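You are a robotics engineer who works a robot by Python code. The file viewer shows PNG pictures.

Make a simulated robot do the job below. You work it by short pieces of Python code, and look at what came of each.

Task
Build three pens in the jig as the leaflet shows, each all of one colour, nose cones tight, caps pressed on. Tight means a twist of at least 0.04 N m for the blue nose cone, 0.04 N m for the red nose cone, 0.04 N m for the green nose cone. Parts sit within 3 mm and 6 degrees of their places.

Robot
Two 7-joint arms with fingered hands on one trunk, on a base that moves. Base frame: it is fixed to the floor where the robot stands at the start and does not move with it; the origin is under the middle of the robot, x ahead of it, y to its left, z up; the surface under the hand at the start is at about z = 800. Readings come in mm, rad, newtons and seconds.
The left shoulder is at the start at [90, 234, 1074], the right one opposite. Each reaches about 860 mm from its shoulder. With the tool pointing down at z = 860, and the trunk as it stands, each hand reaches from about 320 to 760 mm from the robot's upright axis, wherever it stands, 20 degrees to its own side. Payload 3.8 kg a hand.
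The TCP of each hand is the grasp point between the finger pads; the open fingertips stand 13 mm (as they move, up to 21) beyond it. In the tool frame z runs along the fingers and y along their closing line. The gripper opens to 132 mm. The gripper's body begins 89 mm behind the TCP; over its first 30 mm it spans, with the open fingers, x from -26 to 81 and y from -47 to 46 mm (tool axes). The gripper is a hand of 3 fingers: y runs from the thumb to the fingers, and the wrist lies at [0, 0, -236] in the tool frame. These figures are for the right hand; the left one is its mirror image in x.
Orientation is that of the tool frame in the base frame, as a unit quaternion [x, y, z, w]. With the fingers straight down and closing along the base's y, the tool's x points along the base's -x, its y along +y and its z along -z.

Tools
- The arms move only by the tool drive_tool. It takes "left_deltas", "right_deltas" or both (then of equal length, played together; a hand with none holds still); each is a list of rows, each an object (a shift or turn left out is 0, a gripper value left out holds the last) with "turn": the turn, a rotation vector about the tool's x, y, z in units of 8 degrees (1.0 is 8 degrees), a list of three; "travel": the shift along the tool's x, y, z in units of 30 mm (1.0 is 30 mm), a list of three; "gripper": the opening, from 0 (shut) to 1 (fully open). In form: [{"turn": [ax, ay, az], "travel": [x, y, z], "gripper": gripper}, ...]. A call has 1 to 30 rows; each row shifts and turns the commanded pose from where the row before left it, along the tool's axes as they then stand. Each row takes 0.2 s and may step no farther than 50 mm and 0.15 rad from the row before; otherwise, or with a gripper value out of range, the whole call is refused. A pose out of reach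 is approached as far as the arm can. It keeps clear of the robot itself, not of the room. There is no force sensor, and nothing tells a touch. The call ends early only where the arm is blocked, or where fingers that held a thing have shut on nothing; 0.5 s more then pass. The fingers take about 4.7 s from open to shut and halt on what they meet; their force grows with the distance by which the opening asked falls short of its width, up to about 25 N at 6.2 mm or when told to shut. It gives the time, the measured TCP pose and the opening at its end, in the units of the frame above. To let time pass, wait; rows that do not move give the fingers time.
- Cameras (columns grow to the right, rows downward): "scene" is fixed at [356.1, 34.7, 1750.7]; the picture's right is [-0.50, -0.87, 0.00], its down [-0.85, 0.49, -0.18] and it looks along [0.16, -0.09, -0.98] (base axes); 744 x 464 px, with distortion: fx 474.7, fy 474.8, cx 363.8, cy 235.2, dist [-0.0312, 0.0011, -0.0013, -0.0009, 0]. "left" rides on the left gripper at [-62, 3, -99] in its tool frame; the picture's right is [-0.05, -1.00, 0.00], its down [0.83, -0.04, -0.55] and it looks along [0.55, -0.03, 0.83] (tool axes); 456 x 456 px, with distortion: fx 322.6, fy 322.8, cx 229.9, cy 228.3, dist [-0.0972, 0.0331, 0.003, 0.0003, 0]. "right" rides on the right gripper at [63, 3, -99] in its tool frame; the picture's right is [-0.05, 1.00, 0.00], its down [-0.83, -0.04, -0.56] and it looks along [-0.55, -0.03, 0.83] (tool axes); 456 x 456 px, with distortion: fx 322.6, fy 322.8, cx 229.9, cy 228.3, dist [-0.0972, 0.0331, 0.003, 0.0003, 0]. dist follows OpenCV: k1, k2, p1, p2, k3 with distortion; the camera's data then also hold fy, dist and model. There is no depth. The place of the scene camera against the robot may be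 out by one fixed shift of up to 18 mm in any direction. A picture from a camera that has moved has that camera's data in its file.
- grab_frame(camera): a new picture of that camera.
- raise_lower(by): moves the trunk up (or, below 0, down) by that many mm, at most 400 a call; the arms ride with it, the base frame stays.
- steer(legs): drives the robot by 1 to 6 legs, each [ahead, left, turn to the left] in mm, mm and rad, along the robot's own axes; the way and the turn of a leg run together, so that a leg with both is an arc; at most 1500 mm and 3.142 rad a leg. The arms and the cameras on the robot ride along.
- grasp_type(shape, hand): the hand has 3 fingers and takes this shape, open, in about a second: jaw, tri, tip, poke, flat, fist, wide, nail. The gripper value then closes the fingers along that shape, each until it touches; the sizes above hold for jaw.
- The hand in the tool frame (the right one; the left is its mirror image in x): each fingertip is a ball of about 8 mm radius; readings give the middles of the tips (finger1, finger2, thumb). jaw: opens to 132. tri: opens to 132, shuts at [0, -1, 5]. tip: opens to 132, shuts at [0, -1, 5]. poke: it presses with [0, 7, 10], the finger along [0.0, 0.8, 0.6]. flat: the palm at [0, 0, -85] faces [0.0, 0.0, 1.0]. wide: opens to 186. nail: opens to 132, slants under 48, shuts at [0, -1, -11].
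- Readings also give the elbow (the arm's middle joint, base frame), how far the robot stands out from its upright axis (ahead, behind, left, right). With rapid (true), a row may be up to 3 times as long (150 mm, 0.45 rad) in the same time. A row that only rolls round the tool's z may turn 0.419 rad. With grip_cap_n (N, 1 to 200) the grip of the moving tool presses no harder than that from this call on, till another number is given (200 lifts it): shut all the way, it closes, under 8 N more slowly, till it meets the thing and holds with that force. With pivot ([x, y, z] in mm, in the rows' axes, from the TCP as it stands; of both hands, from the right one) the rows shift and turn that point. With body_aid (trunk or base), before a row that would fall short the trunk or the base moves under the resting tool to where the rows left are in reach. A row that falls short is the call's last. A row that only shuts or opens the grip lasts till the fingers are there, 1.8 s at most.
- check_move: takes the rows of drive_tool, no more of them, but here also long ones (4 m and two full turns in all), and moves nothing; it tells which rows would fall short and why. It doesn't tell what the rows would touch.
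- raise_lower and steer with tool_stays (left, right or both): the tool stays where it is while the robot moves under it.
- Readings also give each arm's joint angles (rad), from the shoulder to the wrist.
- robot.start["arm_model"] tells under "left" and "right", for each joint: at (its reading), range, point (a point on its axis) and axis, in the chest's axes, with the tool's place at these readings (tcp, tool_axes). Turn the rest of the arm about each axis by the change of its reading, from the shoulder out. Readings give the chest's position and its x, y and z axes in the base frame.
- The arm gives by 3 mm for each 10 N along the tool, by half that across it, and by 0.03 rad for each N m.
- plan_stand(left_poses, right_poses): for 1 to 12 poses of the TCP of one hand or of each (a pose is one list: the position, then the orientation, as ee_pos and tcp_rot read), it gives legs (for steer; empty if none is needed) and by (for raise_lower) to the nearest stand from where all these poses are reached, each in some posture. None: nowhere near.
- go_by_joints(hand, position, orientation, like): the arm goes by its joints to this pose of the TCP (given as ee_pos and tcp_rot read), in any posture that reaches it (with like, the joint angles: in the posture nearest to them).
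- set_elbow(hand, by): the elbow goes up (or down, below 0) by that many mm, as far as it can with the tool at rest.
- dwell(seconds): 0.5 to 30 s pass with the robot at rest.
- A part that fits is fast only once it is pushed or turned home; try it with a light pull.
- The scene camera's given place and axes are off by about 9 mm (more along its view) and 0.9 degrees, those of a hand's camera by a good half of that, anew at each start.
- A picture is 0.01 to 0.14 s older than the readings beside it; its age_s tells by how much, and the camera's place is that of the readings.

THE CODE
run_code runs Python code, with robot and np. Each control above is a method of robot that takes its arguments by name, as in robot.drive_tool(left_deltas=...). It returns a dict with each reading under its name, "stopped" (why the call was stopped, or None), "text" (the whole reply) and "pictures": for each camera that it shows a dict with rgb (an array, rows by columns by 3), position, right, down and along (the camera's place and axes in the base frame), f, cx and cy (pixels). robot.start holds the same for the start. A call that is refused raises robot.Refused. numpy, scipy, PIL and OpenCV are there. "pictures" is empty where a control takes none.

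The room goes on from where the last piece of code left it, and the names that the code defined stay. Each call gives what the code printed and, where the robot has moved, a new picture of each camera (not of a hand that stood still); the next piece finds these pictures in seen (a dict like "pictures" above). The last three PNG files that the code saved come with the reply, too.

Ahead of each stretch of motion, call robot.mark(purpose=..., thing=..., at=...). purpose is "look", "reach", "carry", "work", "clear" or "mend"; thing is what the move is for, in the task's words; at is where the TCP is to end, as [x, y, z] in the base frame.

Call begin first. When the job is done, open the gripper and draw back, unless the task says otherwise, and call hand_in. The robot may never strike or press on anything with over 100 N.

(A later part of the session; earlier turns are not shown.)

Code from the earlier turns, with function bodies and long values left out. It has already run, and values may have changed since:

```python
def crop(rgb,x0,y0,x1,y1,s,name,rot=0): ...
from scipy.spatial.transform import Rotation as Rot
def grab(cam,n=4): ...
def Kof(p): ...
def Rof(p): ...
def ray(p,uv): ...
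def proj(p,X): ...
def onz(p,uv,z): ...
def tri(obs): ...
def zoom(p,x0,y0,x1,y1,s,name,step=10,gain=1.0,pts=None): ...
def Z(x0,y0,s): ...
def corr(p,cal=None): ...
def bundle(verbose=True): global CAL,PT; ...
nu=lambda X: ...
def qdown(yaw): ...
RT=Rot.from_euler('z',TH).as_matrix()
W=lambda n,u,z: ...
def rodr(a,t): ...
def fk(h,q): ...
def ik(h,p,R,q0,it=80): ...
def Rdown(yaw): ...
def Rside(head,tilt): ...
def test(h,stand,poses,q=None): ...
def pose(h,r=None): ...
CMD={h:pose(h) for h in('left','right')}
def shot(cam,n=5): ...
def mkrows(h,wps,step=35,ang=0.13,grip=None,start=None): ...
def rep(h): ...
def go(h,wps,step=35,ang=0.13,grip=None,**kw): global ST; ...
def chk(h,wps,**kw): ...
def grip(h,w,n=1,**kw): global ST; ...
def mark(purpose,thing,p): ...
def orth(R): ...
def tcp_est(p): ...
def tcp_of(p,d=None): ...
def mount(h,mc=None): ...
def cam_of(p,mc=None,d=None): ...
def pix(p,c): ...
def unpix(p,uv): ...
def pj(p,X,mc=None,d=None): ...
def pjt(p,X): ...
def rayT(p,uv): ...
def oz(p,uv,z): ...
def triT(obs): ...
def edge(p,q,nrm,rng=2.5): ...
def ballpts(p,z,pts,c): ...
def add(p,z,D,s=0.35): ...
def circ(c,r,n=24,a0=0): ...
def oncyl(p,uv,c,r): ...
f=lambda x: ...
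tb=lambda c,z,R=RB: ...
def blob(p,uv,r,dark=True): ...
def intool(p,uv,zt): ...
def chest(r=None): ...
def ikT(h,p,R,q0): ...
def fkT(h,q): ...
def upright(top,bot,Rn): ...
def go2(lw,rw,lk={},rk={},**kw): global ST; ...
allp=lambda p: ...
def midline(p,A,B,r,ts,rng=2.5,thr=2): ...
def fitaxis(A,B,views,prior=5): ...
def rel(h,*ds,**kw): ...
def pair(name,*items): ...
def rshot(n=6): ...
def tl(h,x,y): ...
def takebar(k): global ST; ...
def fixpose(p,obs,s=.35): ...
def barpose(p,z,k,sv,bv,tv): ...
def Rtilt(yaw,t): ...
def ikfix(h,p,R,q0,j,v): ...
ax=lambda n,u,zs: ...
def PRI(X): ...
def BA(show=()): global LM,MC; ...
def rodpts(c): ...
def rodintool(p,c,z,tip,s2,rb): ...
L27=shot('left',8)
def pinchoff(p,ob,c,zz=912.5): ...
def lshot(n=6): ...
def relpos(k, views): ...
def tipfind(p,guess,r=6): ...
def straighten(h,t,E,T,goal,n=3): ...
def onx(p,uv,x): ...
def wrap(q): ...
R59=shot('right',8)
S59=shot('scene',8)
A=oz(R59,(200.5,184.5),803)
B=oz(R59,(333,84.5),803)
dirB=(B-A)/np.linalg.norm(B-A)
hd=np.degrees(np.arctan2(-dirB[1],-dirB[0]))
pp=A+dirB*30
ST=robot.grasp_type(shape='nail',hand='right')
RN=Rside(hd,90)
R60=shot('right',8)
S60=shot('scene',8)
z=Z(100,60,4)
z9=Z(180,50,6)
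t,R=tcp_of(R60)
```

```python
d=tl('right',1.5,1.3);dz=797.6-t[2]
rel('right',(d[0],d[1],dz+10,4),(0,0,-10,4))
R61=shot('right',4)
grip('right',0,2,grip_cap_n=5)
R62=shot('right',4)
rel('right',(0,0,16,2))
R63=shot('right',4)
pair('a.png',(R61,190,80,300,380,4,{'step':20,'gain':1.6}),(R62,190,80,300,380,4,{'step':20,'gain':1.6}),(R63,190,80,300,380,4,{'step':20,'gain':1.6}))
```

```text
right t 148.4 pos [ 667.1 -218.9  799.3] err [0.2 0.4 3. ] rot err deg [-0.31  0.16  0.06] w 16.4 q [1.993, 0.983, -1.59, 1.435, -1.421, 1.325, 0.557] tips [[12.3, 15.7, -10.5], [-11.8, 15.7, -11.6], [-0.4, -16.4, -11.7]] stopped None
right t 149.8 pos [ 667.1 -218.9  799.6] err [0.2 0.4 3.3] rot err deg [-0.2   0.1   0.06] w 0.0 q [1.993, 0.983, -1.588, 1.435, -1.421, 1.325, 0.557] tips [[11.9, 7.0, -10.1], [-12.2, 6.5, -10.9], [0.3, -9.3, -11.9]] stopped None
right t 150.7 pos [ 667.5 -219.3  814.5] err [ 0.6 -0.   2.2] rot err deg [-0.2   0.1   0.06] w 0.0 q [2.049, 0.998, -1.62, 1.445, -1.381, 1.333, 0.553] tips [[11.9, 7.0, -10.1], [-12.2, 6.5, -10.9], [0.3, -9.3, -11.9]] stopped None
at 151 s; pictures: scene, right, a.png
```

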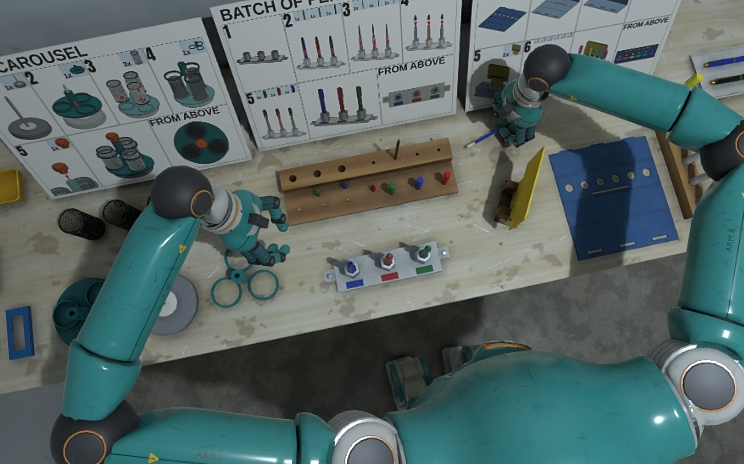

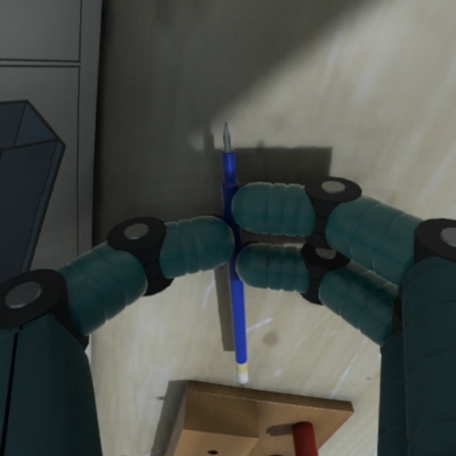

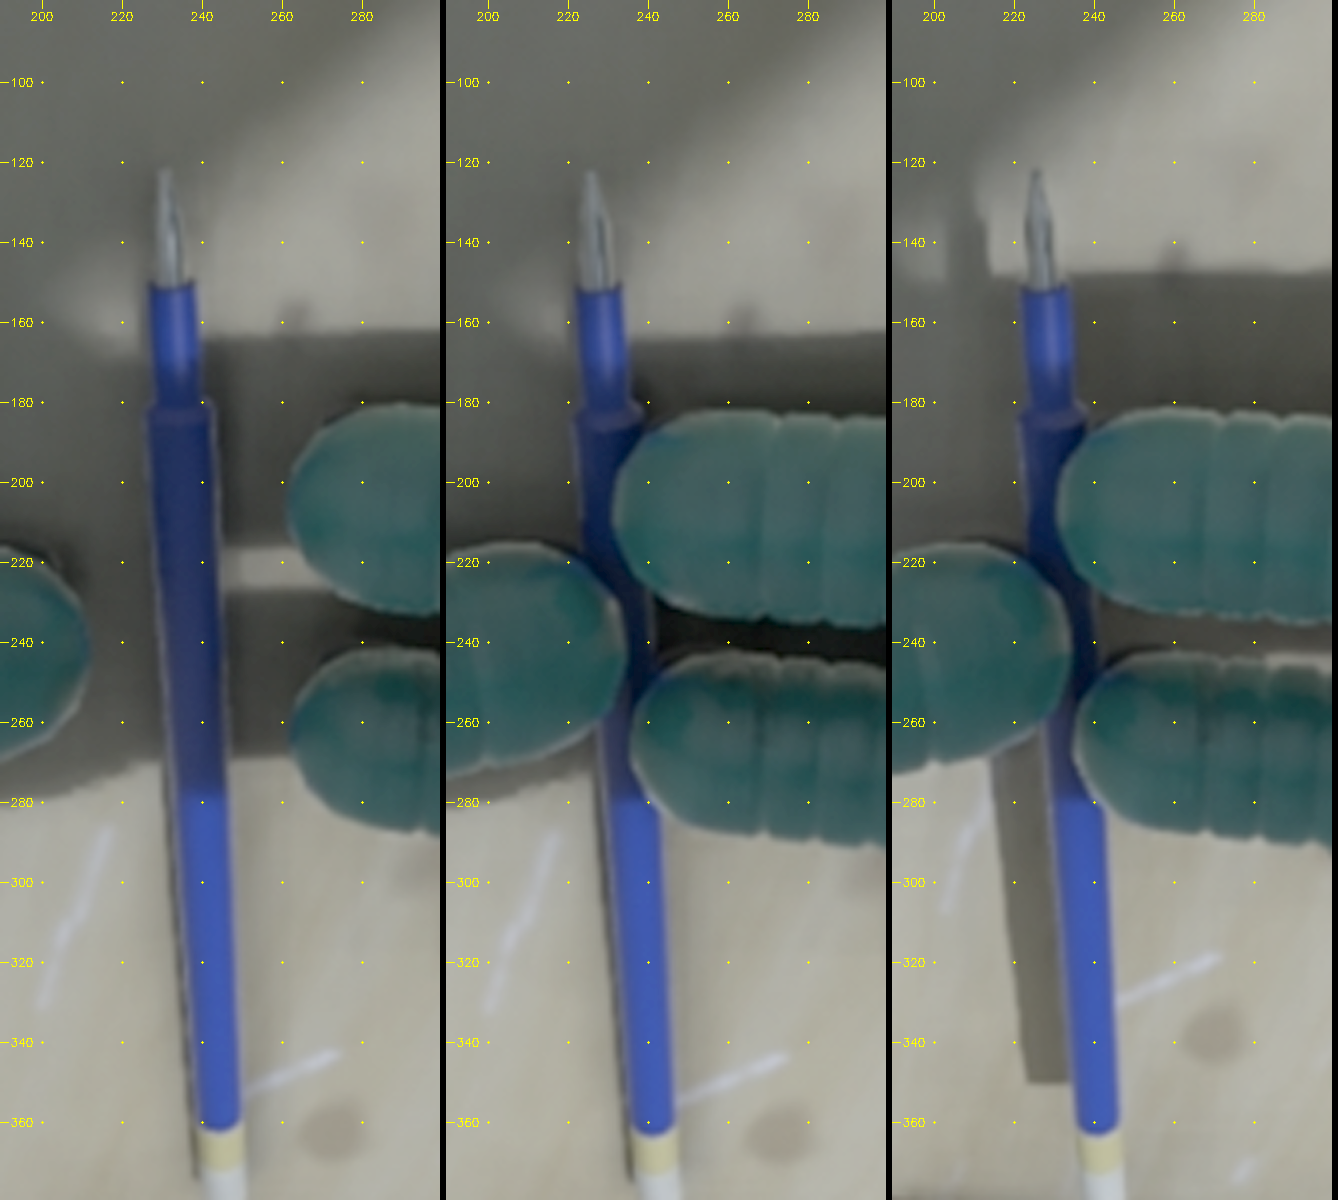

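```python
mark('carry','blue refill',(440,151,962))
rel('right',(0,0,24,3),(-10,10,160,6))
R64=shot('right',6)
zoom(R64,200,110,280,400,4,'a.png',step=20,gain=1.5)
tgt=np.array([437,155,1045.]);RH=Rside(122,0)
q0=np.array(ST['right_joint angles'])
for j1 in(2.3,2.45):
    qt,e=ikfix('right',tgt,RH,[2.4,.63,-2.04,1.69,-2.21,-.95,-.8],0,j1);print(qt.round(2),e,ikfix('right',(437,155,960),RH,qt,0,j1)[0].round(2))
for s in np.linspace(0,1,11):
    t,R,ps=fkT('right',q0+(qt-q0)*s);print(t.round(),'tail',(t-92*R[:,0]).round(),'z',R[:,2].round(2),'el',ps[3].round(),'wr',ps[5].round())
```

```text
right t 153.0 pos [ 657.4 -206.5  998.4] err [0.6 2.7 2.1] rot err deg [-0.15  0.21  0.06] w 0.0 q [2.327, 1.023, -1.511, 1.351, -1.218, 1.672, 0.527] tips [[11.9, 7.0, -10.1], [-12.2, 6.5, -10.9], [0.3, -9.3, -11.9]] stopped None
[ 2.3   0.67 -1.83  1.67 -2.43 -0.86 -0.6 ] 4.3591308474380706e-07 [ 2.3   0.53 -2.1   1.6  -2.22 -1.01 -0.89]
[ 2.45  0.62 -2.04  1.67 -2.21 -0.99 -0.75] 1.7246331788613277e-06 [ 2.45  0.41 -2.33  1.6  -1.98 -1.19 -1.01]
[ 659. -208. 1000.] tail [ 632. -120. 1000.] z [-0. -0. -1.] el [ 440. -407. 1196.] wr [ 659. -208. 1236.]
[ 706. -164.  988.] tail [663. -83. 985.] z [ 0.22  0.08 -0.97] el [ 446. -395. 1197.] wr [ 655. -183. 1218.]
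[ 744. -115.  988.] tail [685. -45. 976.] z [ 0.4   0.19 -0.9 ] el [ 450. -383. 1198.] wr [ 648. -159. 1200.]
[767. -60. 996.] tail [697.  -5. 972.] z [ 0.53  0.33 -0.78] el [ 454. -370. 1199.] wr [ 641. -137. 1180.]
[ 771.   -2. 1009.] tail [697.  35. 970.] z [ 0.59  0.49 -0.64] el [ 458. -358. 1200.] wr [ 632. -118. 1161.]
[ 755.   56. 1024.] tail [683.  75. 969.] z [ 0.56  0.66 -0.5 ] el [ 460. -345. 1200.] wr [ 622. -100. 1142.]
[ 716.  109. 1037.] tail [656. 111. 967.] z [ 0.45  0.82 -0.36] el [ 463. -332. 1201.] wr [ 611.  -85. 1122.]
[ 660.  150. 1045.] tail [615. 141. 965.] z [ 0.25  0.94 -0.24] el [ 465. -319. 1202.] wr [ 599.  -71. 1102.]
[ 589.  173. 1048.] tail [562. 160. 961.] z [ 0.01  0.99 -0.15] el [ 466. -306. 1202.] wr [ 587.  -61. 1083.]
[ 512.  175. 1047.] tail [502. 166. 956.] z [-0.27  0.96 -0.07] el [ 467. -293. 1203.] wr [ 575.  -52. 1064.]
[ 437.  155. 1045.] tail [437. 155. 953.] z [-0.53  0.85 -0.  ] el [ 467. -281. 1203.] wr [ 562.  -45. 1045.]
at 153 s; pictures: scene, right, a.png
```

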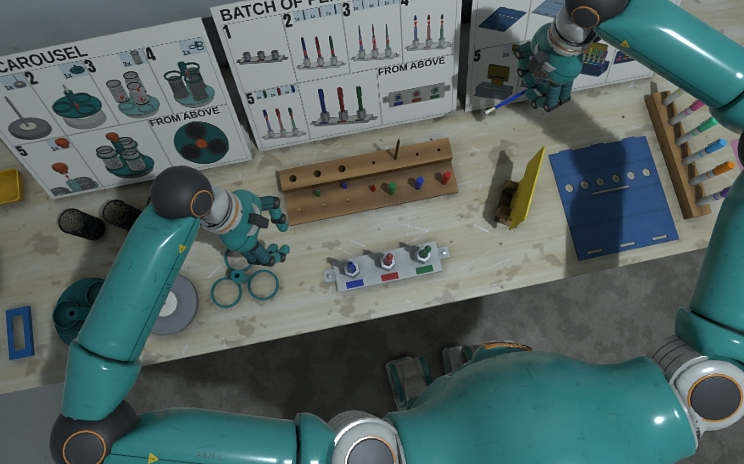

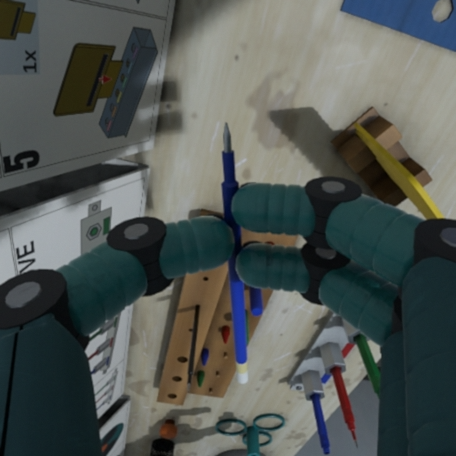

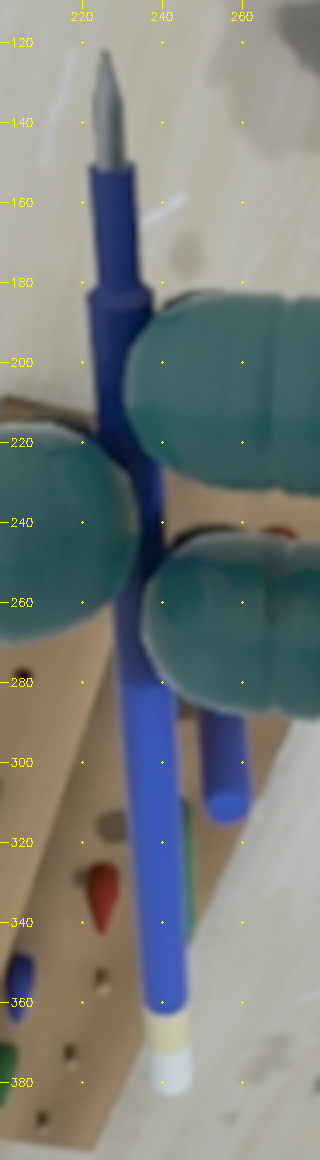

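```python
mid=np.array([545,40,1045.]);RM=Rside(68,38)
qm,e=ikfix('right',mid,RM,[2.3,.8,-1.6,1.9,-2.2,.6,-.3],0,2.3);print(qm.round(2),e)
chk('right',[(mid,RM)])
for s in np.linspace(0,1,6):
    R=RN@Rot.from_rotvec(Rot.from_matrix(RN.T@RM).as_rotvec()*s).as_matrix();t=CMD['right'][0]+(mid-CMD['right'][0])*s
    print('rows',t.round(),'tail',(t-92*R[:,0]).round(),'fing',(t+R@[0,65,-45]).round(),(t+R@[0,-65,-45]).round())
qt,e=ikfix('right',tgt,RH,qt,0,2.35)
for s in np.linspace(0,1,7):
    t,R,ps=fkT('right',qm+(qt-qm)*s);print(t.round(),'tail',(t-92*R[:,0]).round(),'fing',(t+R@[0,65,-45]).round(),'wr',ps[5].round())
```

```text
[ 2.3   1.09 -1.39  2.11 -1.6   0.68 -1.04] 4.718260672229384e-07
20 every row is in reach
right fingertips at the last pose, as now bent (base frame): [[534.0, -142.0, 1062.0], [524.0, -154.0, 1044.0], [515.0, -138.0, 1054.0]]
rows [ 657. -209.  996.] tail [ 629. -122.  996.] fing [ 595. -229. 1041.] [ 719. -190. 1041.]
rows [ 634. -159. 1006.] tail [573. -92. 995.] fing [ 579. -206. 1037.] [ 670. -117. 1062.]
rows [ 612. -110. 1016.] tail [532. -75. 987.] fing [ 576. -177. 1037.] [ 613.  -58. 1076.]
rows [ 590.  -60. 1026.] tail [511. -62. 978.] fing [ 582. -137. 1042.] [ 555.  -16. 1081.]
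rows [ 567.  -10. 1035.] tail [510. -44. 972.] fing [ 590.  -83. 1054.] [ 505.   12. 1079.]
rows [ 545.   40. 1045.] tail [524. -13. 973.] fing [ 592.  -17. 1073.] [ 471.   31. 1073.]
[ 545.   40. 1045.] tail [524. -13. 973.] fing [ 592.  -17. 1073.] wr [ 475. -133. 1191.]
[ 557.   86. 1060.] tail [541.  47. 979.] fing [ 607.   28. 1079.] wr [ 494. -114. 1169.]
[ 555.  124. 1073.] tail [546.  97. 985.] fing [ 611.   68. 1084.] wr [ 511.  -97. 1145.]
[ 540.  151. 1079.] tail [536. 135. 988.] fing [ 603.  103. 1084.] wr [ 526.  -81. 1120.]
[ 513.  167. 1077.] tail [512. 160. 985.] fing [ 583.  130. 1079.] wr [ 540.  -67. 1094.]
[ 477.  169. 1065.] tail [477. 167. 973.] fing [ 553.  147. 1066.] wr [ 552.  -55. 1069.]
[ 437.  155. 1045.] tail [437. 155. 953.] fing [ 516.  151. 1045.] wr [ 562.  -45. 1045.]
at 153 s; pictures: scene
```

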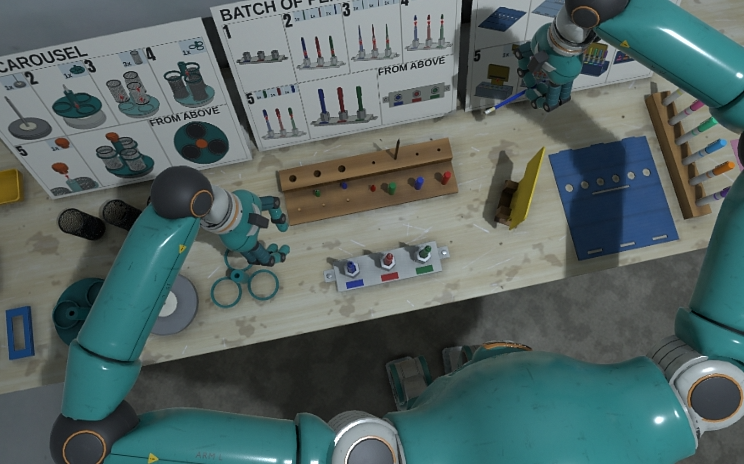

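```python
go('right',[(mid,RM)],ang=.11)
tgt=np.array([*LM['topB'][:2],1040])-RH@np.array([0,-1.3,-3.5])
qt,e=ikfix('right',tgt,RH,qt,0,2.35)
print(np.round(ST['right_joint angles']-qm,2))
assert np.abs(np.array(ST['right_joint angles'])-qm).max()<.45
ST=robot.go_by_joints(hand='right',position=W(*tgt).tolist(),orientation=Rot.from_matrix(RT@RH).as_quat().tolist(),like=qt.tolist())
CMD['right']=(tgt,RH);rep('right')
R65=shot('right',10);L65=lshot(10)
pair('a.png',(R65,210,340,280,430,9,{'gain':1.4}),(L65,160,260,240,456,4,{'gain':1.4}))
```

```text
right t 157.9 pos [ 545.3   41.  1048.5] err [0.3 1.  3.5] rot err deg [0.12 0.04 0.46] w 0.0 q [2.213, 1.075, -1.264, 2.098, -1.609, 0.763, -1.065] tips [[11.9, 7.0, -10.1], [-12.2, 6.5, -10.9], [-0.8, -9.8, -11.3]] stopped None
[-0.09 -0.02  0.12 -0.01 -0.01  0.08 -0.03]
Traceback (most recent call last):
  File "code88", line 7, in <module>
    ST=robot.go_by_joints(hand='right',position=W(*tgt).tolist(),orientation=Rot.from_matrix(RT@RH).as_quat().tolist(),like=qt.tolist())
Refused: it found no way there; nothing moved
at 158 s; pictures: scene, right
```

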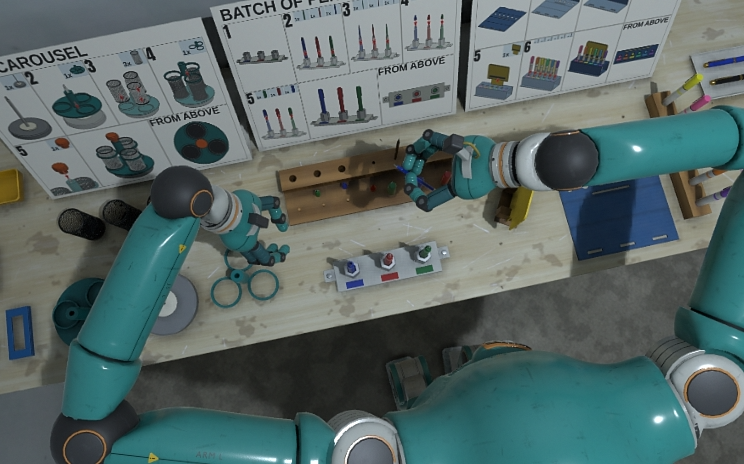

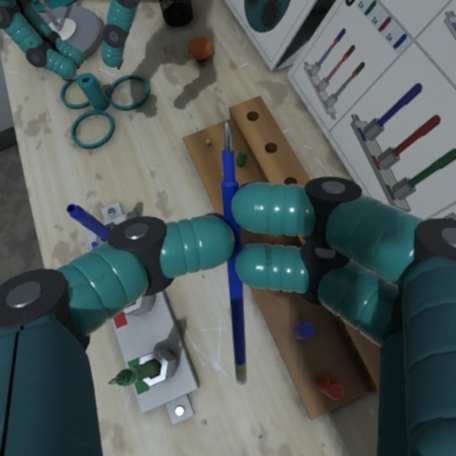

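```python
q0=np.array(ST['right_joint angles']);t2=np.array([480,90,1060.])
q2,e=ikfix('right',t2,RH,qt,0,2.35);print(q2.round(2))
f0=fkT('right',q0)
wp=[]
for s in np.linspace(0,1,15)[1:]:
    t,R,ps=fkT('right',q0+(q2-q0)*s);wp.append((t+(CMD['right'][0]-f0[0])*(1-s),orth(R),{'n':1}))
print([w[0].round().tolist() for w in wp[::3]])
chk('right',wp+[(tgt,RH),(tgt-[0,0,80],RH)])
```

```text
[ 2.35  0.81 -1.94  1.63 -2.47 -1.06 -0.54]
[[557.0, 59.0, 1055.0], [578.0, 103.0, 1083.0], [572.0, 127.0, 1100.0], [540.0, 130.0, 1096.0], [495.0, 105.0, 1072.0]]
20 every row is in reach
right fingertips at the last pose, as now bent (base frame): [[475.0, -2.0, 974.0], [475.0, -3.0, 950.0], [458.0, -7.0, 962.0]]
at 158 s; pictures: scene
```

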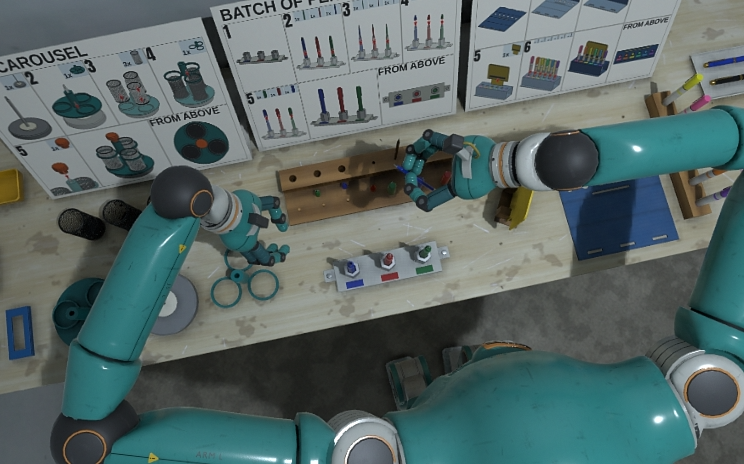

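```python
go('right',wp+[(tgt+[0,-1,0],RH,{'step':20}),(tgt+[0,-1,-12],RH,{'n':2})])
R65=shot('right',10);L65=lshot(10)
pair('a.png',(R65,210,340,280,430,9,{'gain':1.4}),(L65,160,260,240,456,4,{'gain':1.4}))
print(RT.T@ST['right_elbow'])
```

```text
right t 162.9 pos [ 450.1  137.5 1051.5] err [ 11.1 -16.8  23.5] rot err deg [ 0.16 -1.   -0.2 ] w 0.0 q [1.574, 0.513, -0.78, 1.651, -0.735, 0.927, -2.651] tips [[11.9, 7.0, -10.1], [-12.2, 6.5, -10.9], [-0.8, -9.8, -11.3]] stopped stopped in row 19 (right hand): the arm was blocked; the commanded pose is now the measured one
clock: 162.9
left_ee_pos: [559.7, 81.5, 964.0]
left_tcp_rot: [-0.425, 0.888, -0.074, -0.156]
left_gripper_width: 21.0
left_shape: jaw
left_fingertips: [[-11.5, 18.5, 5.4], [11.4, 17.8, 4.5], [0.0, -19.3, 4.1]]
left_joint angles: [2.028, 1.766, -1.349, 1.911, -0.937, 1.532, 0.271]
left_elbow: [415.8, 367.1, 1162.4]
right_ee_pos: [470.4, -14.6, 1051.5]
right_tcp_rot: [0.437, 0.559, 0.443, -0.548]
right_gripper_width: 0.0
right_shape: nail
right_fingertips: [[11.9, 7.0, -10.1], [-12.2, 6.5, -10.9], [-0.8, -9.8, -11.3]]
right_joint angles: [1.574, 0.513, -0.78, 1.651, -0.735, 0.927, -2.651]
right_elbow: [336.8, -453.7, 947.1]
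right joints allow a turn about the tool's z of: [6.283, -0.524]
trunk travel left (down, up): [-368.0, 114.0]
robot x, y, heading: [59.2, -70.1, -0.326]
stands out: [558.0, 280.0, 602.0, 344.0]
chest position: [99.9, -81.2, 1066.2]
chest axes: [[0.8397, -0.2862, -0.4615], [0.3227, 0.9465, 0.0001], [0.4368, -0.149, 0.8871]]
stopped in row 19 (right hand): the arm was blocked; the commanded pose is now the measured one
[ 464.87403911 -321.20096164  947.1       ]
at 163 s; pictures: scene, right, a.png
```

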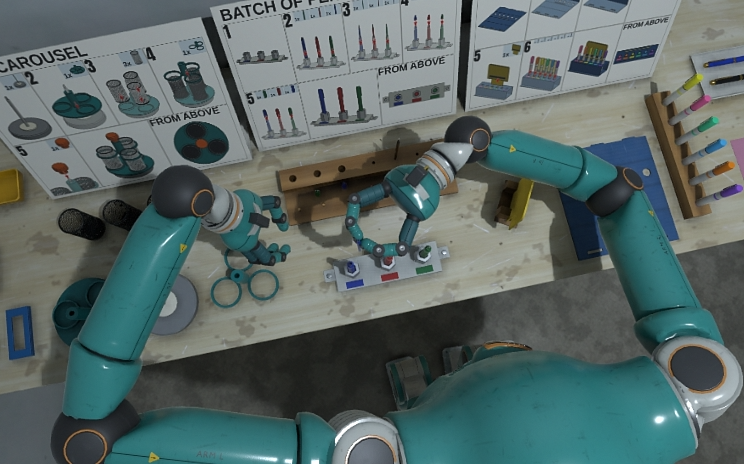

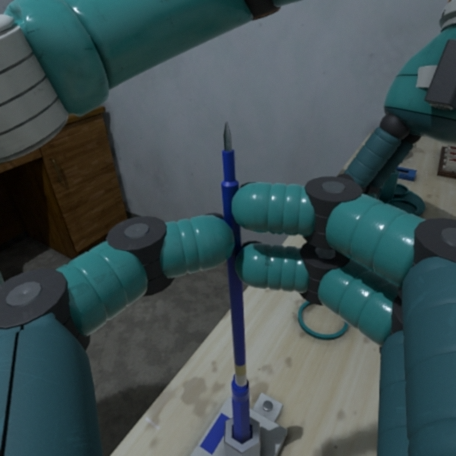

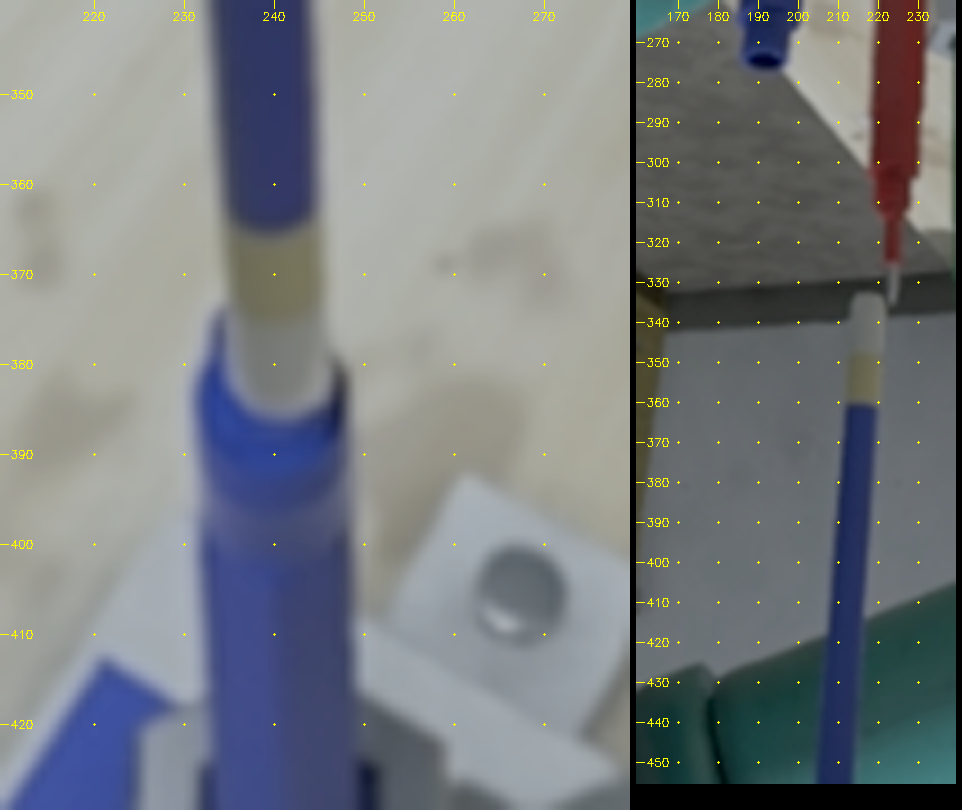

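```python
CMD['right']=pose('right')
S65=shot('scene',8)
pair('a.png',(S60,485,135,560,240,8),(S65,485,135,560,240,8))
pair('b.png',(L27,265,280,400,456,4,{'step':20,'gain':1.5}),(L65,265,280,400,456,4,{'step':20,'gain':1.5}))
```

```text
at 163 s; pictures: a.png, b.png
```

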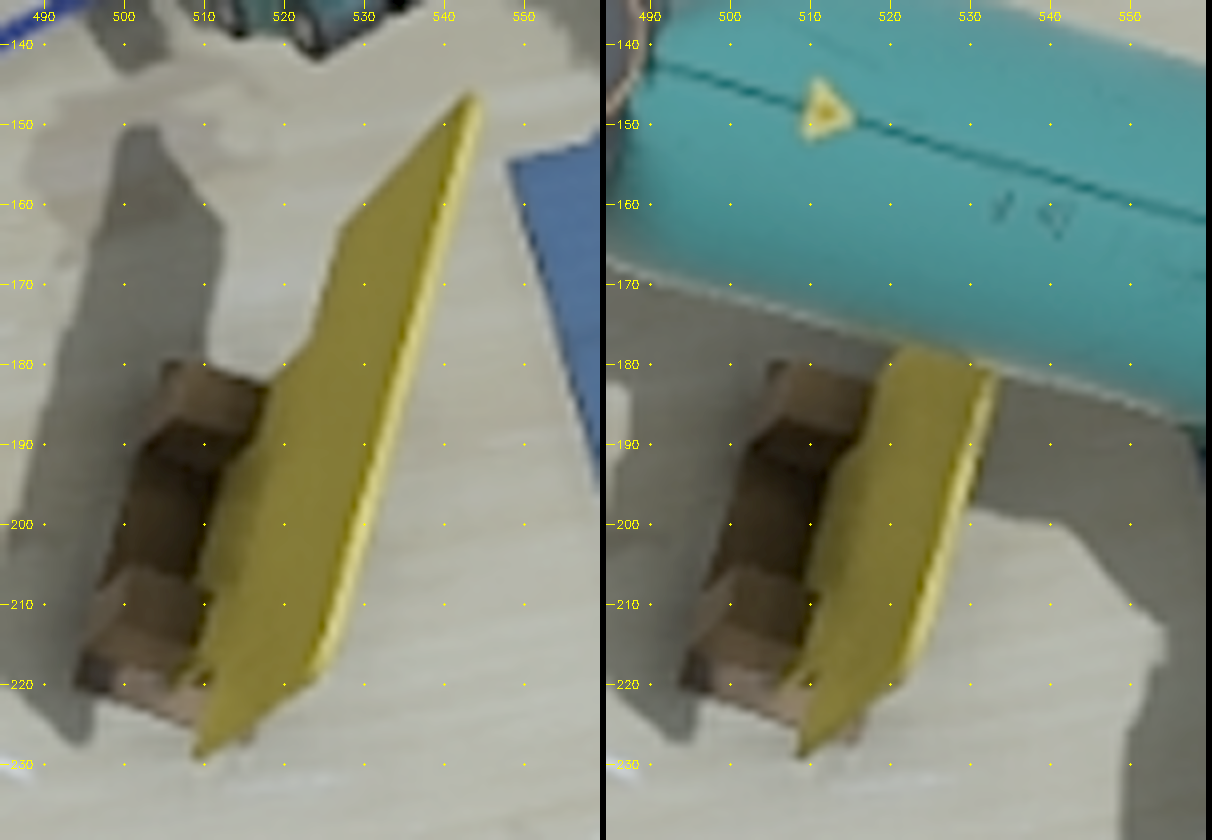

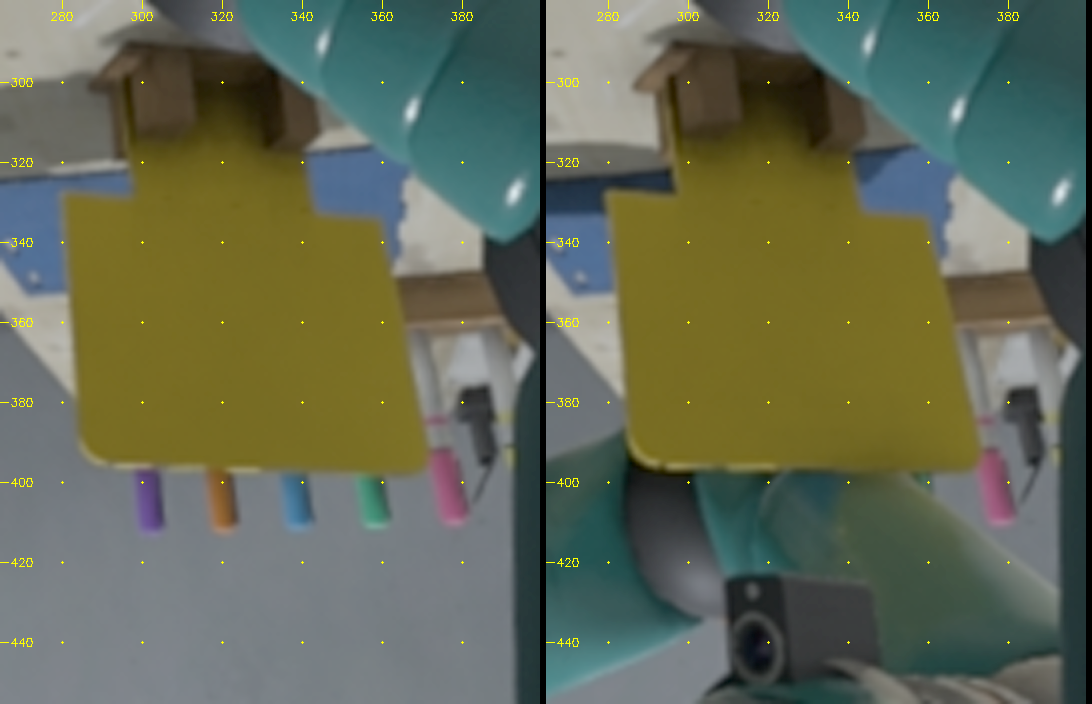

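```python
mark('mend','blue refill',(500,120,1100))
ST=robot.set_elbow(hand='right',by=40);rep('right');print(RT.T@ST['right_elbow'])
wp=[((520,125,1105),Rside(105,0))]
chk('right',wp);go('right',wp,step=20);print(RT.T@ST['right_elbow'])
q0=np.array(ST['right_joint angles'])
def fore(q,h='right'):
    t,R,ps=fkT(h,q);a,b=ps[3],ps[5];S_=np.linspace([452,-155,954],[568,-223,954],12)
    P_=np.linspace(a,b,30);return np.linalg.norm(P_[:,None]-S_[None],axis=2).min()
print('contact distance',fore([1.574,0.513,-0.78,1.651,-0.735,0.927,-2.651]))
t2=np.array([505,100,1095.]);R2=Rside(112,0)
q2,e=ikfix('right',t2,R2,qt,0,2.4);print(q2.round(2),e)
for s in np.linspace(0,1,7):
    q=q0+(q2-q0)*s;t,R,ps=fkT('right',q);print(t.round(),'tail',(t-92*R[:,0]).round(),'fing',(t+R@[0,65,-45]).round(),'wr',ps[5].round(),'sign',fore(q).round())
for j1 in(2.0,2.2,2.4):
    q,e=ikfix('right',(439,155,962),RH,qt,0,j1);print(q.round(2),fore(q).round(),fkT('right',q)[2][3].round())
```

```text
right t 163.7 pos [ 451.5  136.8 1052.1] err [ 1.4 -0.7  0.6] rot err deg [ 0.05 -0.1  -0.34] w 0.0 q [1.674, 0.602, -0.942, 1.656, -0.517, 0.838, -2.805] tips [[11.9, 7.0, -10.1], [-12.2, 6.5, -10.9], [-0.8, -9.8, -11.3]] stopped None
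[ 474.45495641 -337.27286332  985.8       ]
3 every row is in reach
right fingertips at the last pose, as now bent (base frame): [[539.0, -60.0, 1117.0], [539.0, -61.0, 1093.0], [522.0, -60.0, 1105.0]]
right t 165.3 pos [ 518.6  124.  1104.4] err [-1.4 -1.  -0.6] rot err deg [ 0.03 -0.29 -0.18] w 0.0 q [1.735, 0.73, -0.892, 1.719, -0.63, 0.606, -2.574] tips [[11.9, 7.0, -10.1], [-12.2, 6.5, -10.9], [-0.8, -9.8, -11.3]] stopped None
[ 475.38166348 -371.38900634 1021.        ]
contact distance 43.71167569699055
[ 2.4   0.87 -1.9   1.69 -2.38 -0.88 -0.54] 3.645527822927142e-07
[ 519.  123. 1106.] tail [ 520.  123. 1014.] fing [ 594.   96. 1106.] wr [ 579. -106. 1106.] sign 114.0
[ 572.  147. 1080.] tail [570. 138. 989.] fing [ 638.  102. 1082.] wr [ 574.  -89. 1102.] sign 125.0
[ 612.  153. 1085.] tail [610. 148. 993.] fing [ 668.   98. 1087.] wr [ 571.  -79. 1097.] sign 136.0
[ 622.  153. 1107.] tail [ 626.  157. 1015.] fing [ 676.   95. 1106.] wr [ 573.  -78. 1093.] sign 147.0
[ 601.  148. 1126.] tail [ 608.  161. 1035.] fing [ 661.   96. 1123.] wr [ 577.  -85. 1090.] sign 156.0
[ 556.  134. 1124.] tail [ 562.  147. 1033.] fing [ 626.   97. 1122.] wr [ 585.  -99. 1090.] sign 163.0
[ 505.  100. 1095.] tail [ 505.  100. 1003.] fing [ 582.   83. 1095.] wr [ 594. -119. 1095.] sign 168.0
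[ 2.    0.62 -1.66  1.6  -2.75 -0.79 -0.53] 63.0 [ 490. -315. 1068.]
[ 2.2   0.57 -1.94  1.6  -2.39 -0.92 -0.78] 89.0 [ 489. -286. 1122.]
[ 2.4   0.45 -2.24  1.59 -2.07 -1.12 -0.96] 112.0 [ 475. -239. 1172.]
at 165 s; pictures: scene, right
```

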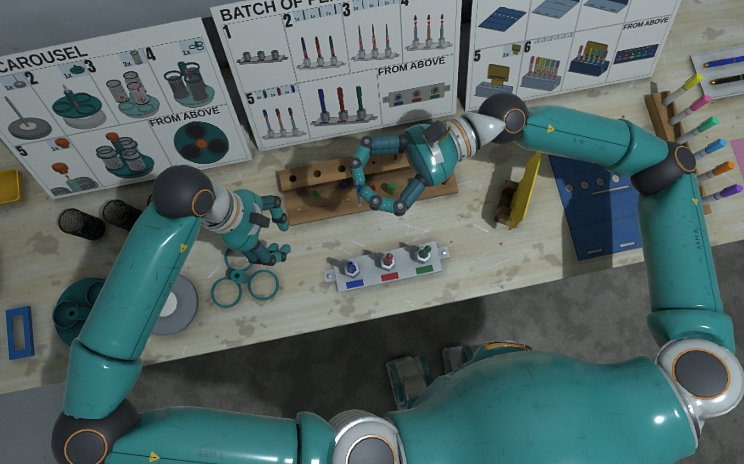

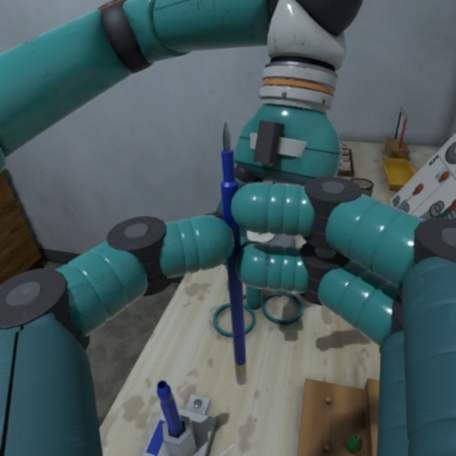

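```python
ST=robot.go_by_joints(hand='right',position=W(*t2).tolist(),orientation=Rot.from_matrix(RT@R2).as_quat().tolist(),like=q2.tolist())
CMD['right']=(t2,R2);rep('right');print(RT.T@ST['right_elbow'],fore(ST['right_joint angles']))
```

```text
right t 168.8 pos [ 504.2   99.7 1095.1] err [-0.8 -0.3  0.1] rot err deg [-0.03 -0.07 -0.08] w 0.0 q [2.379, 0.878, -1.874, 1.691, -2.405, -0.866, -0.52] tips [[12.0, 7.1, -10.7], [-12.2, 6.5, -10.9], [-0.8, -9.8, -11.3]] stopped None
[ 459.6356596  -366.38967019 1197.7       ] 166.57323878527464
at 169 s; pictures: scene, right
```

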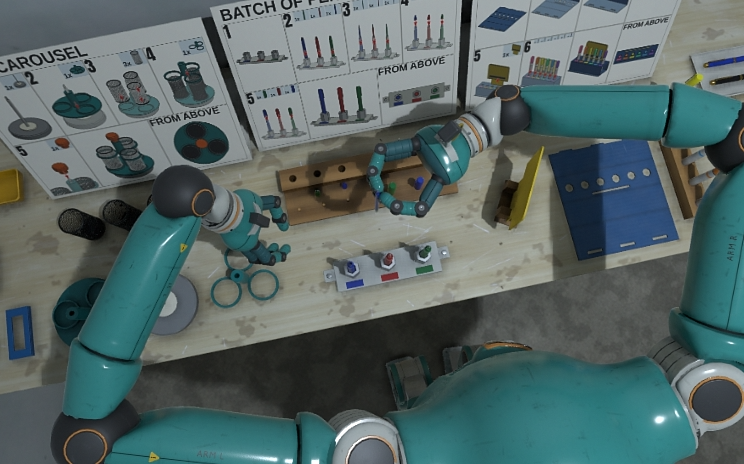

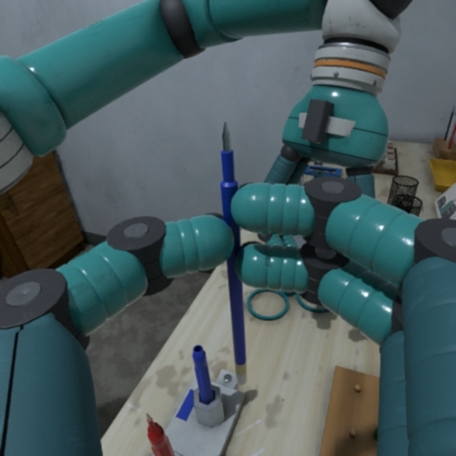

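```python
fixpose(R65,[('boltL',Z(210,340,9)(521,594))],.5)
E,e=triT([(R65,np.array([240.7,383.0])),(L65,np.array([217.6,333.5]))]);t,R=tcp_of(R65);Et=R.T@(E-t);Tt=intool(R65,(225.6,122),-3.7);print(Et,e,Tt,np.linalg.norm(Et-Tt))
RH2=upright(Tt,Et,RH);print(np.degrees(Rot.from_matrix(RH2@RH.T).as_rotvec()))
g=LM['topB']-RH2@Et
mark('carry','blue refill',g-[0,0,55])
wp=[(g+[14,-10,40],RH2,{'step':20}),(g+[0,0,10],RH2,{'n':4})]
chk('right',wp);go('right',wp);print(fore(ST['right_joint angles']))
R66=shot('right',10);L66=lshot(10)
pair('a.png',(R66,220,360,265,410,14,{'gain':1.4,'step':5}),(L66,170,262,215,312,14,{'gain':1.4,'step':5}))
```

```text
pose fix [ 0.47  0.01 -0.09] res px 0.2
[-92.70156179  -2.99123421  -6.96518265] [array([-0.4, -0.5]), array([ 0.4, -0.2])] [36.51053116 -2.15847573 -3.7       ] 129.25602449534458
[ 1.42321422  0.45399192 -0.        ]
9 every row is in reach
right fingertips at the last pose, as now bent (base frame): [[476.0, -2.0, 1038.0], [476.0, -2.0, 1014.0], [459.0, -6.0, 1025.0]]
right t 171.1 pos [ 440.3  156.  1027. ] err [ 1.  -0.9  1.2] rot err deg [ 0.05  0.05 -0.08] w 0.0 q [2.243, 0.649, -1.826, 1.646, -2.435, -0.874, -0.648] tips [[12.0, 7.1, -10.7], [-12.2, 6.5, -10.9], [-0.8, -9.8, -11.3]] stopped None
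124.09362268461454
at 171 s; pictures: scene, right, a.png
```

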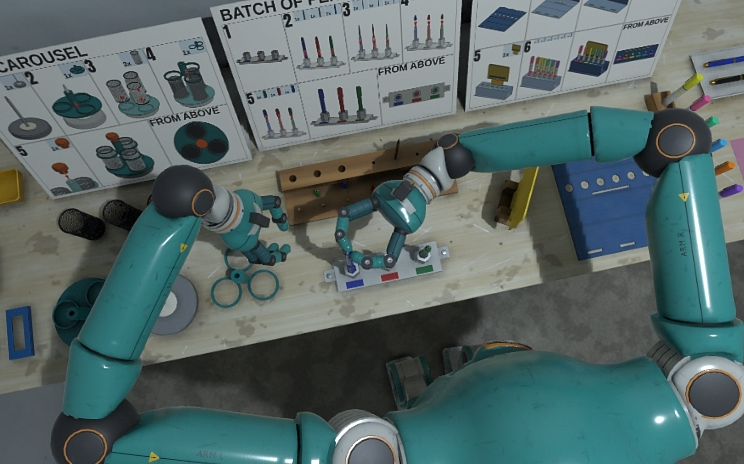

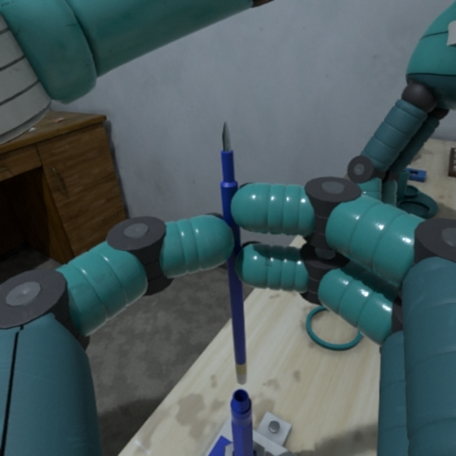

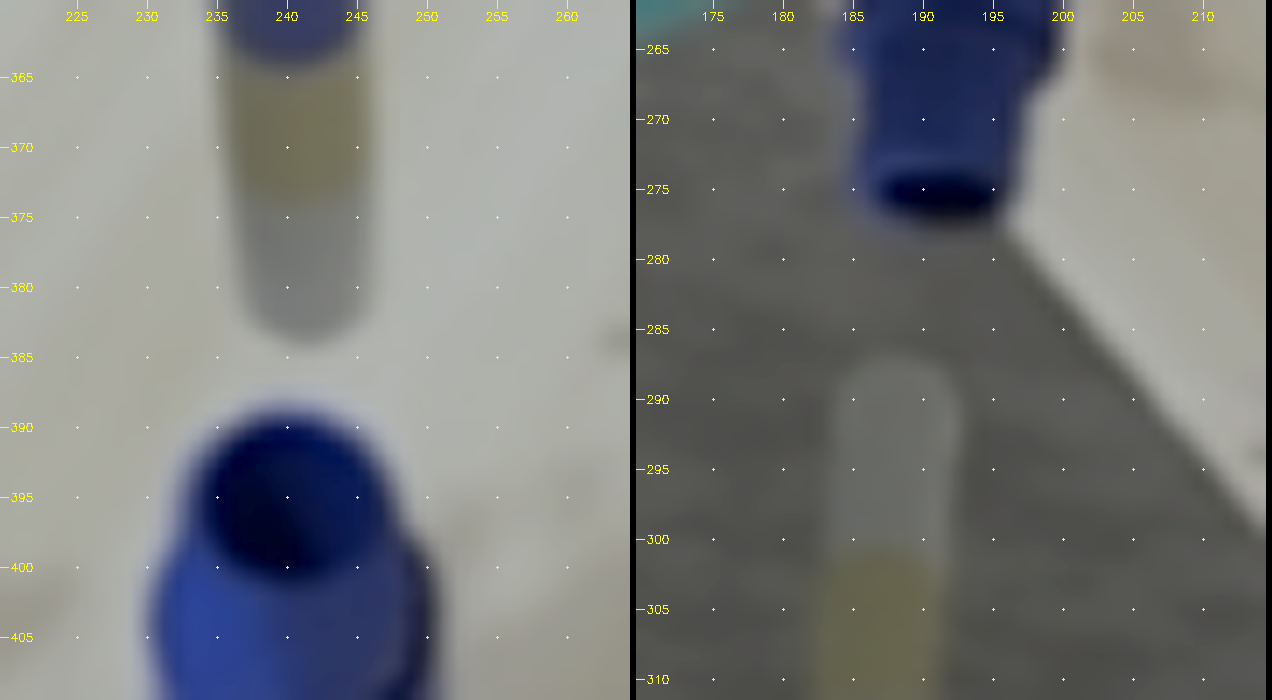

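```python
fixpose(R66,[('topB',np.array([240.0,395.5]))])
d=relpos('topB',[(R66,(240.0,395.5),(241.3,380.6)),(L66,(191.0,275.3),(188.3,287.8))])
t,R=tcp_of(R66);print('end in tool',R.T@(LM['topB']+d-t),'tip',t+R@Tt-LM['topB'])
go('right',straighten('right',t,LM['topB']+d,t+R@Tt,LM['topB']+[0,0,2.5]))
R67=shot('right',10);L67=lshot(10)
pair('a.png',(R67,220,360,265,410,14,{'gain':1.4,'step':5}),(L67,170,262,215,312,14,{'gain':1.4,'step':5}))
```

```text
pose fix [-0.52  0.94  0.62] res px 0.15
rel [-0.09  2.16 10.66] [array([0., 0.]), array([-0.,  0.])]
end in tool [-93.02256224  -2.44495537  -5.66250209] tip [  0.3256007    0.54659317 140.19830835]
lean 0.74 shift [-0.2 -1.  -8.2]
right t 172.0 pos [ 440.2  155.7 1018.5] err [ 1.1 -0.1  1. ] rot err deg [ 0.19 -0.16  0.03] w 0.0 q [2.236, 0.646, -1.834, 1.648, -2.445, -0.869, -0.653] tips [[12.0, 7.1, -10.7], [-12.2, 6.5, -10.9], [-0.8, -9.8, -11.3]] stopped None
at 172 s; pictures: scene, right, a.png
```

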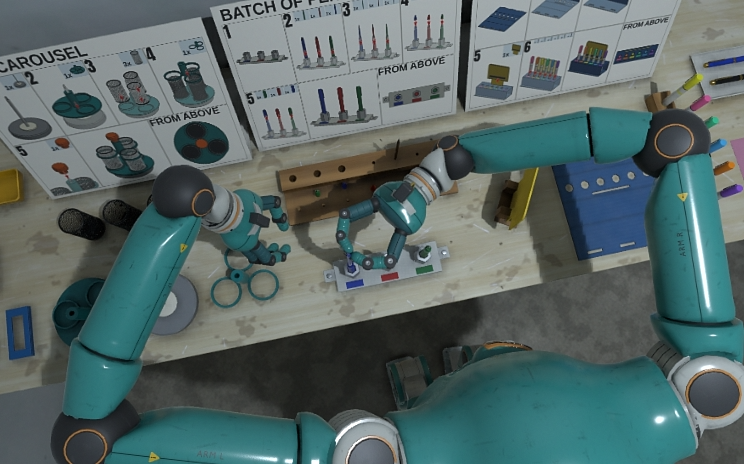

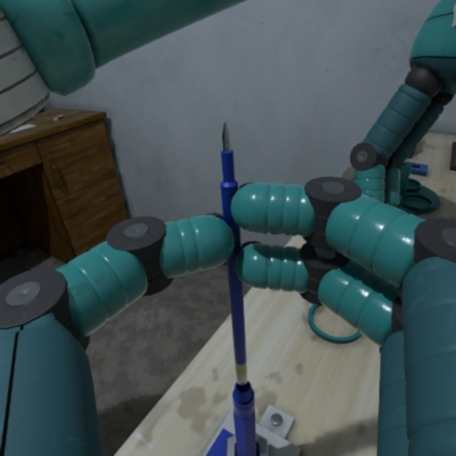

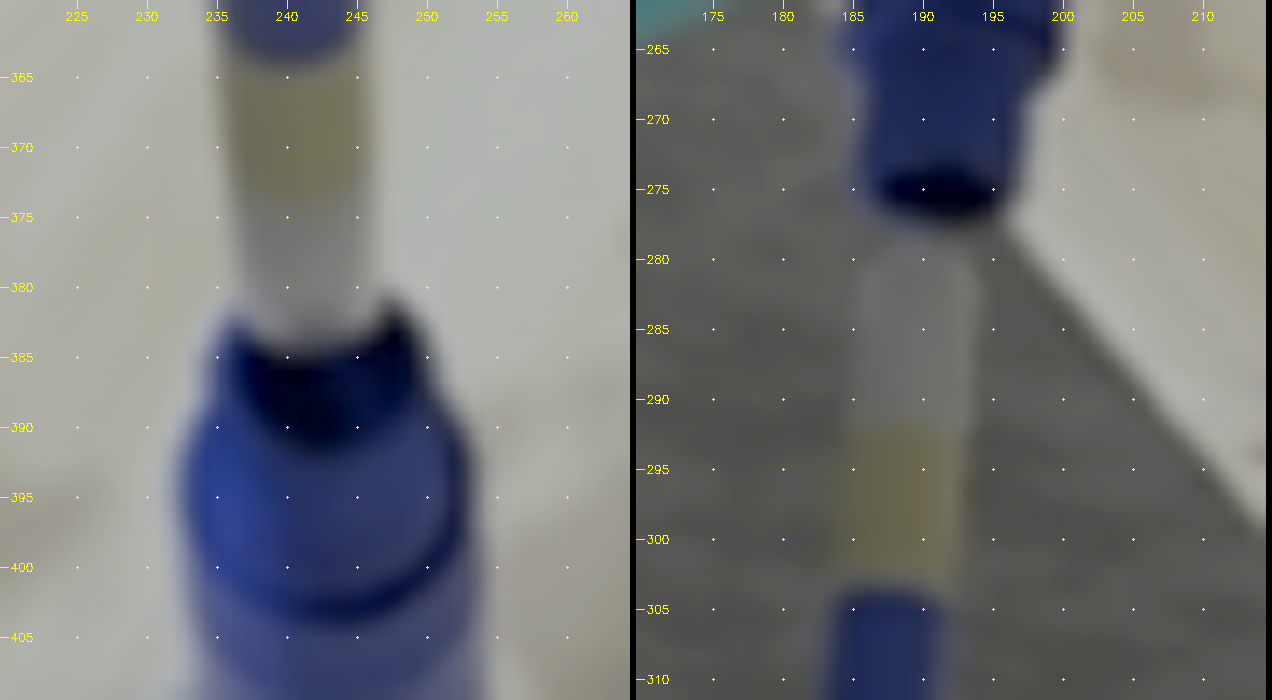

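```python
d=relpos('topB',[(R67,(242.4,385.7),(241.3,380.6)),(L67,(191.0,275.3),(190.0,279.0))])
rel('right',(-d[0]*.9,-d[1]*.9,-(d[2]-1.4),2))
R68=shot('right',10);L68=lshot(10)
pair('a.png',(R68,220,360,265,410,14,{'gain':1.4,'step':5}),(L68,170,262,215,312,14,{'gain':1.4,'step':5}))
```

```text
rel [-0.58  0.43  3.18] [array([0.4, 0.5]), array([-0.4,  0.2])]
right t 172.6 pos [ 440.   155.1 1015.9] err [ 0.4 -0.3  0.1] rot err deg [ 0.24 -0.27 -0.08] w 0.0 q [2.232, 0.644, -1.834, 1.646, -2.447, -0.869, -0.656] tips [[12.0, 7.1, -10.7], [-12.2, 6.5, -10.9], [-0.8, -9.8, -11.3]] stopped None
at 173 s; pictures: scene, a.png
```

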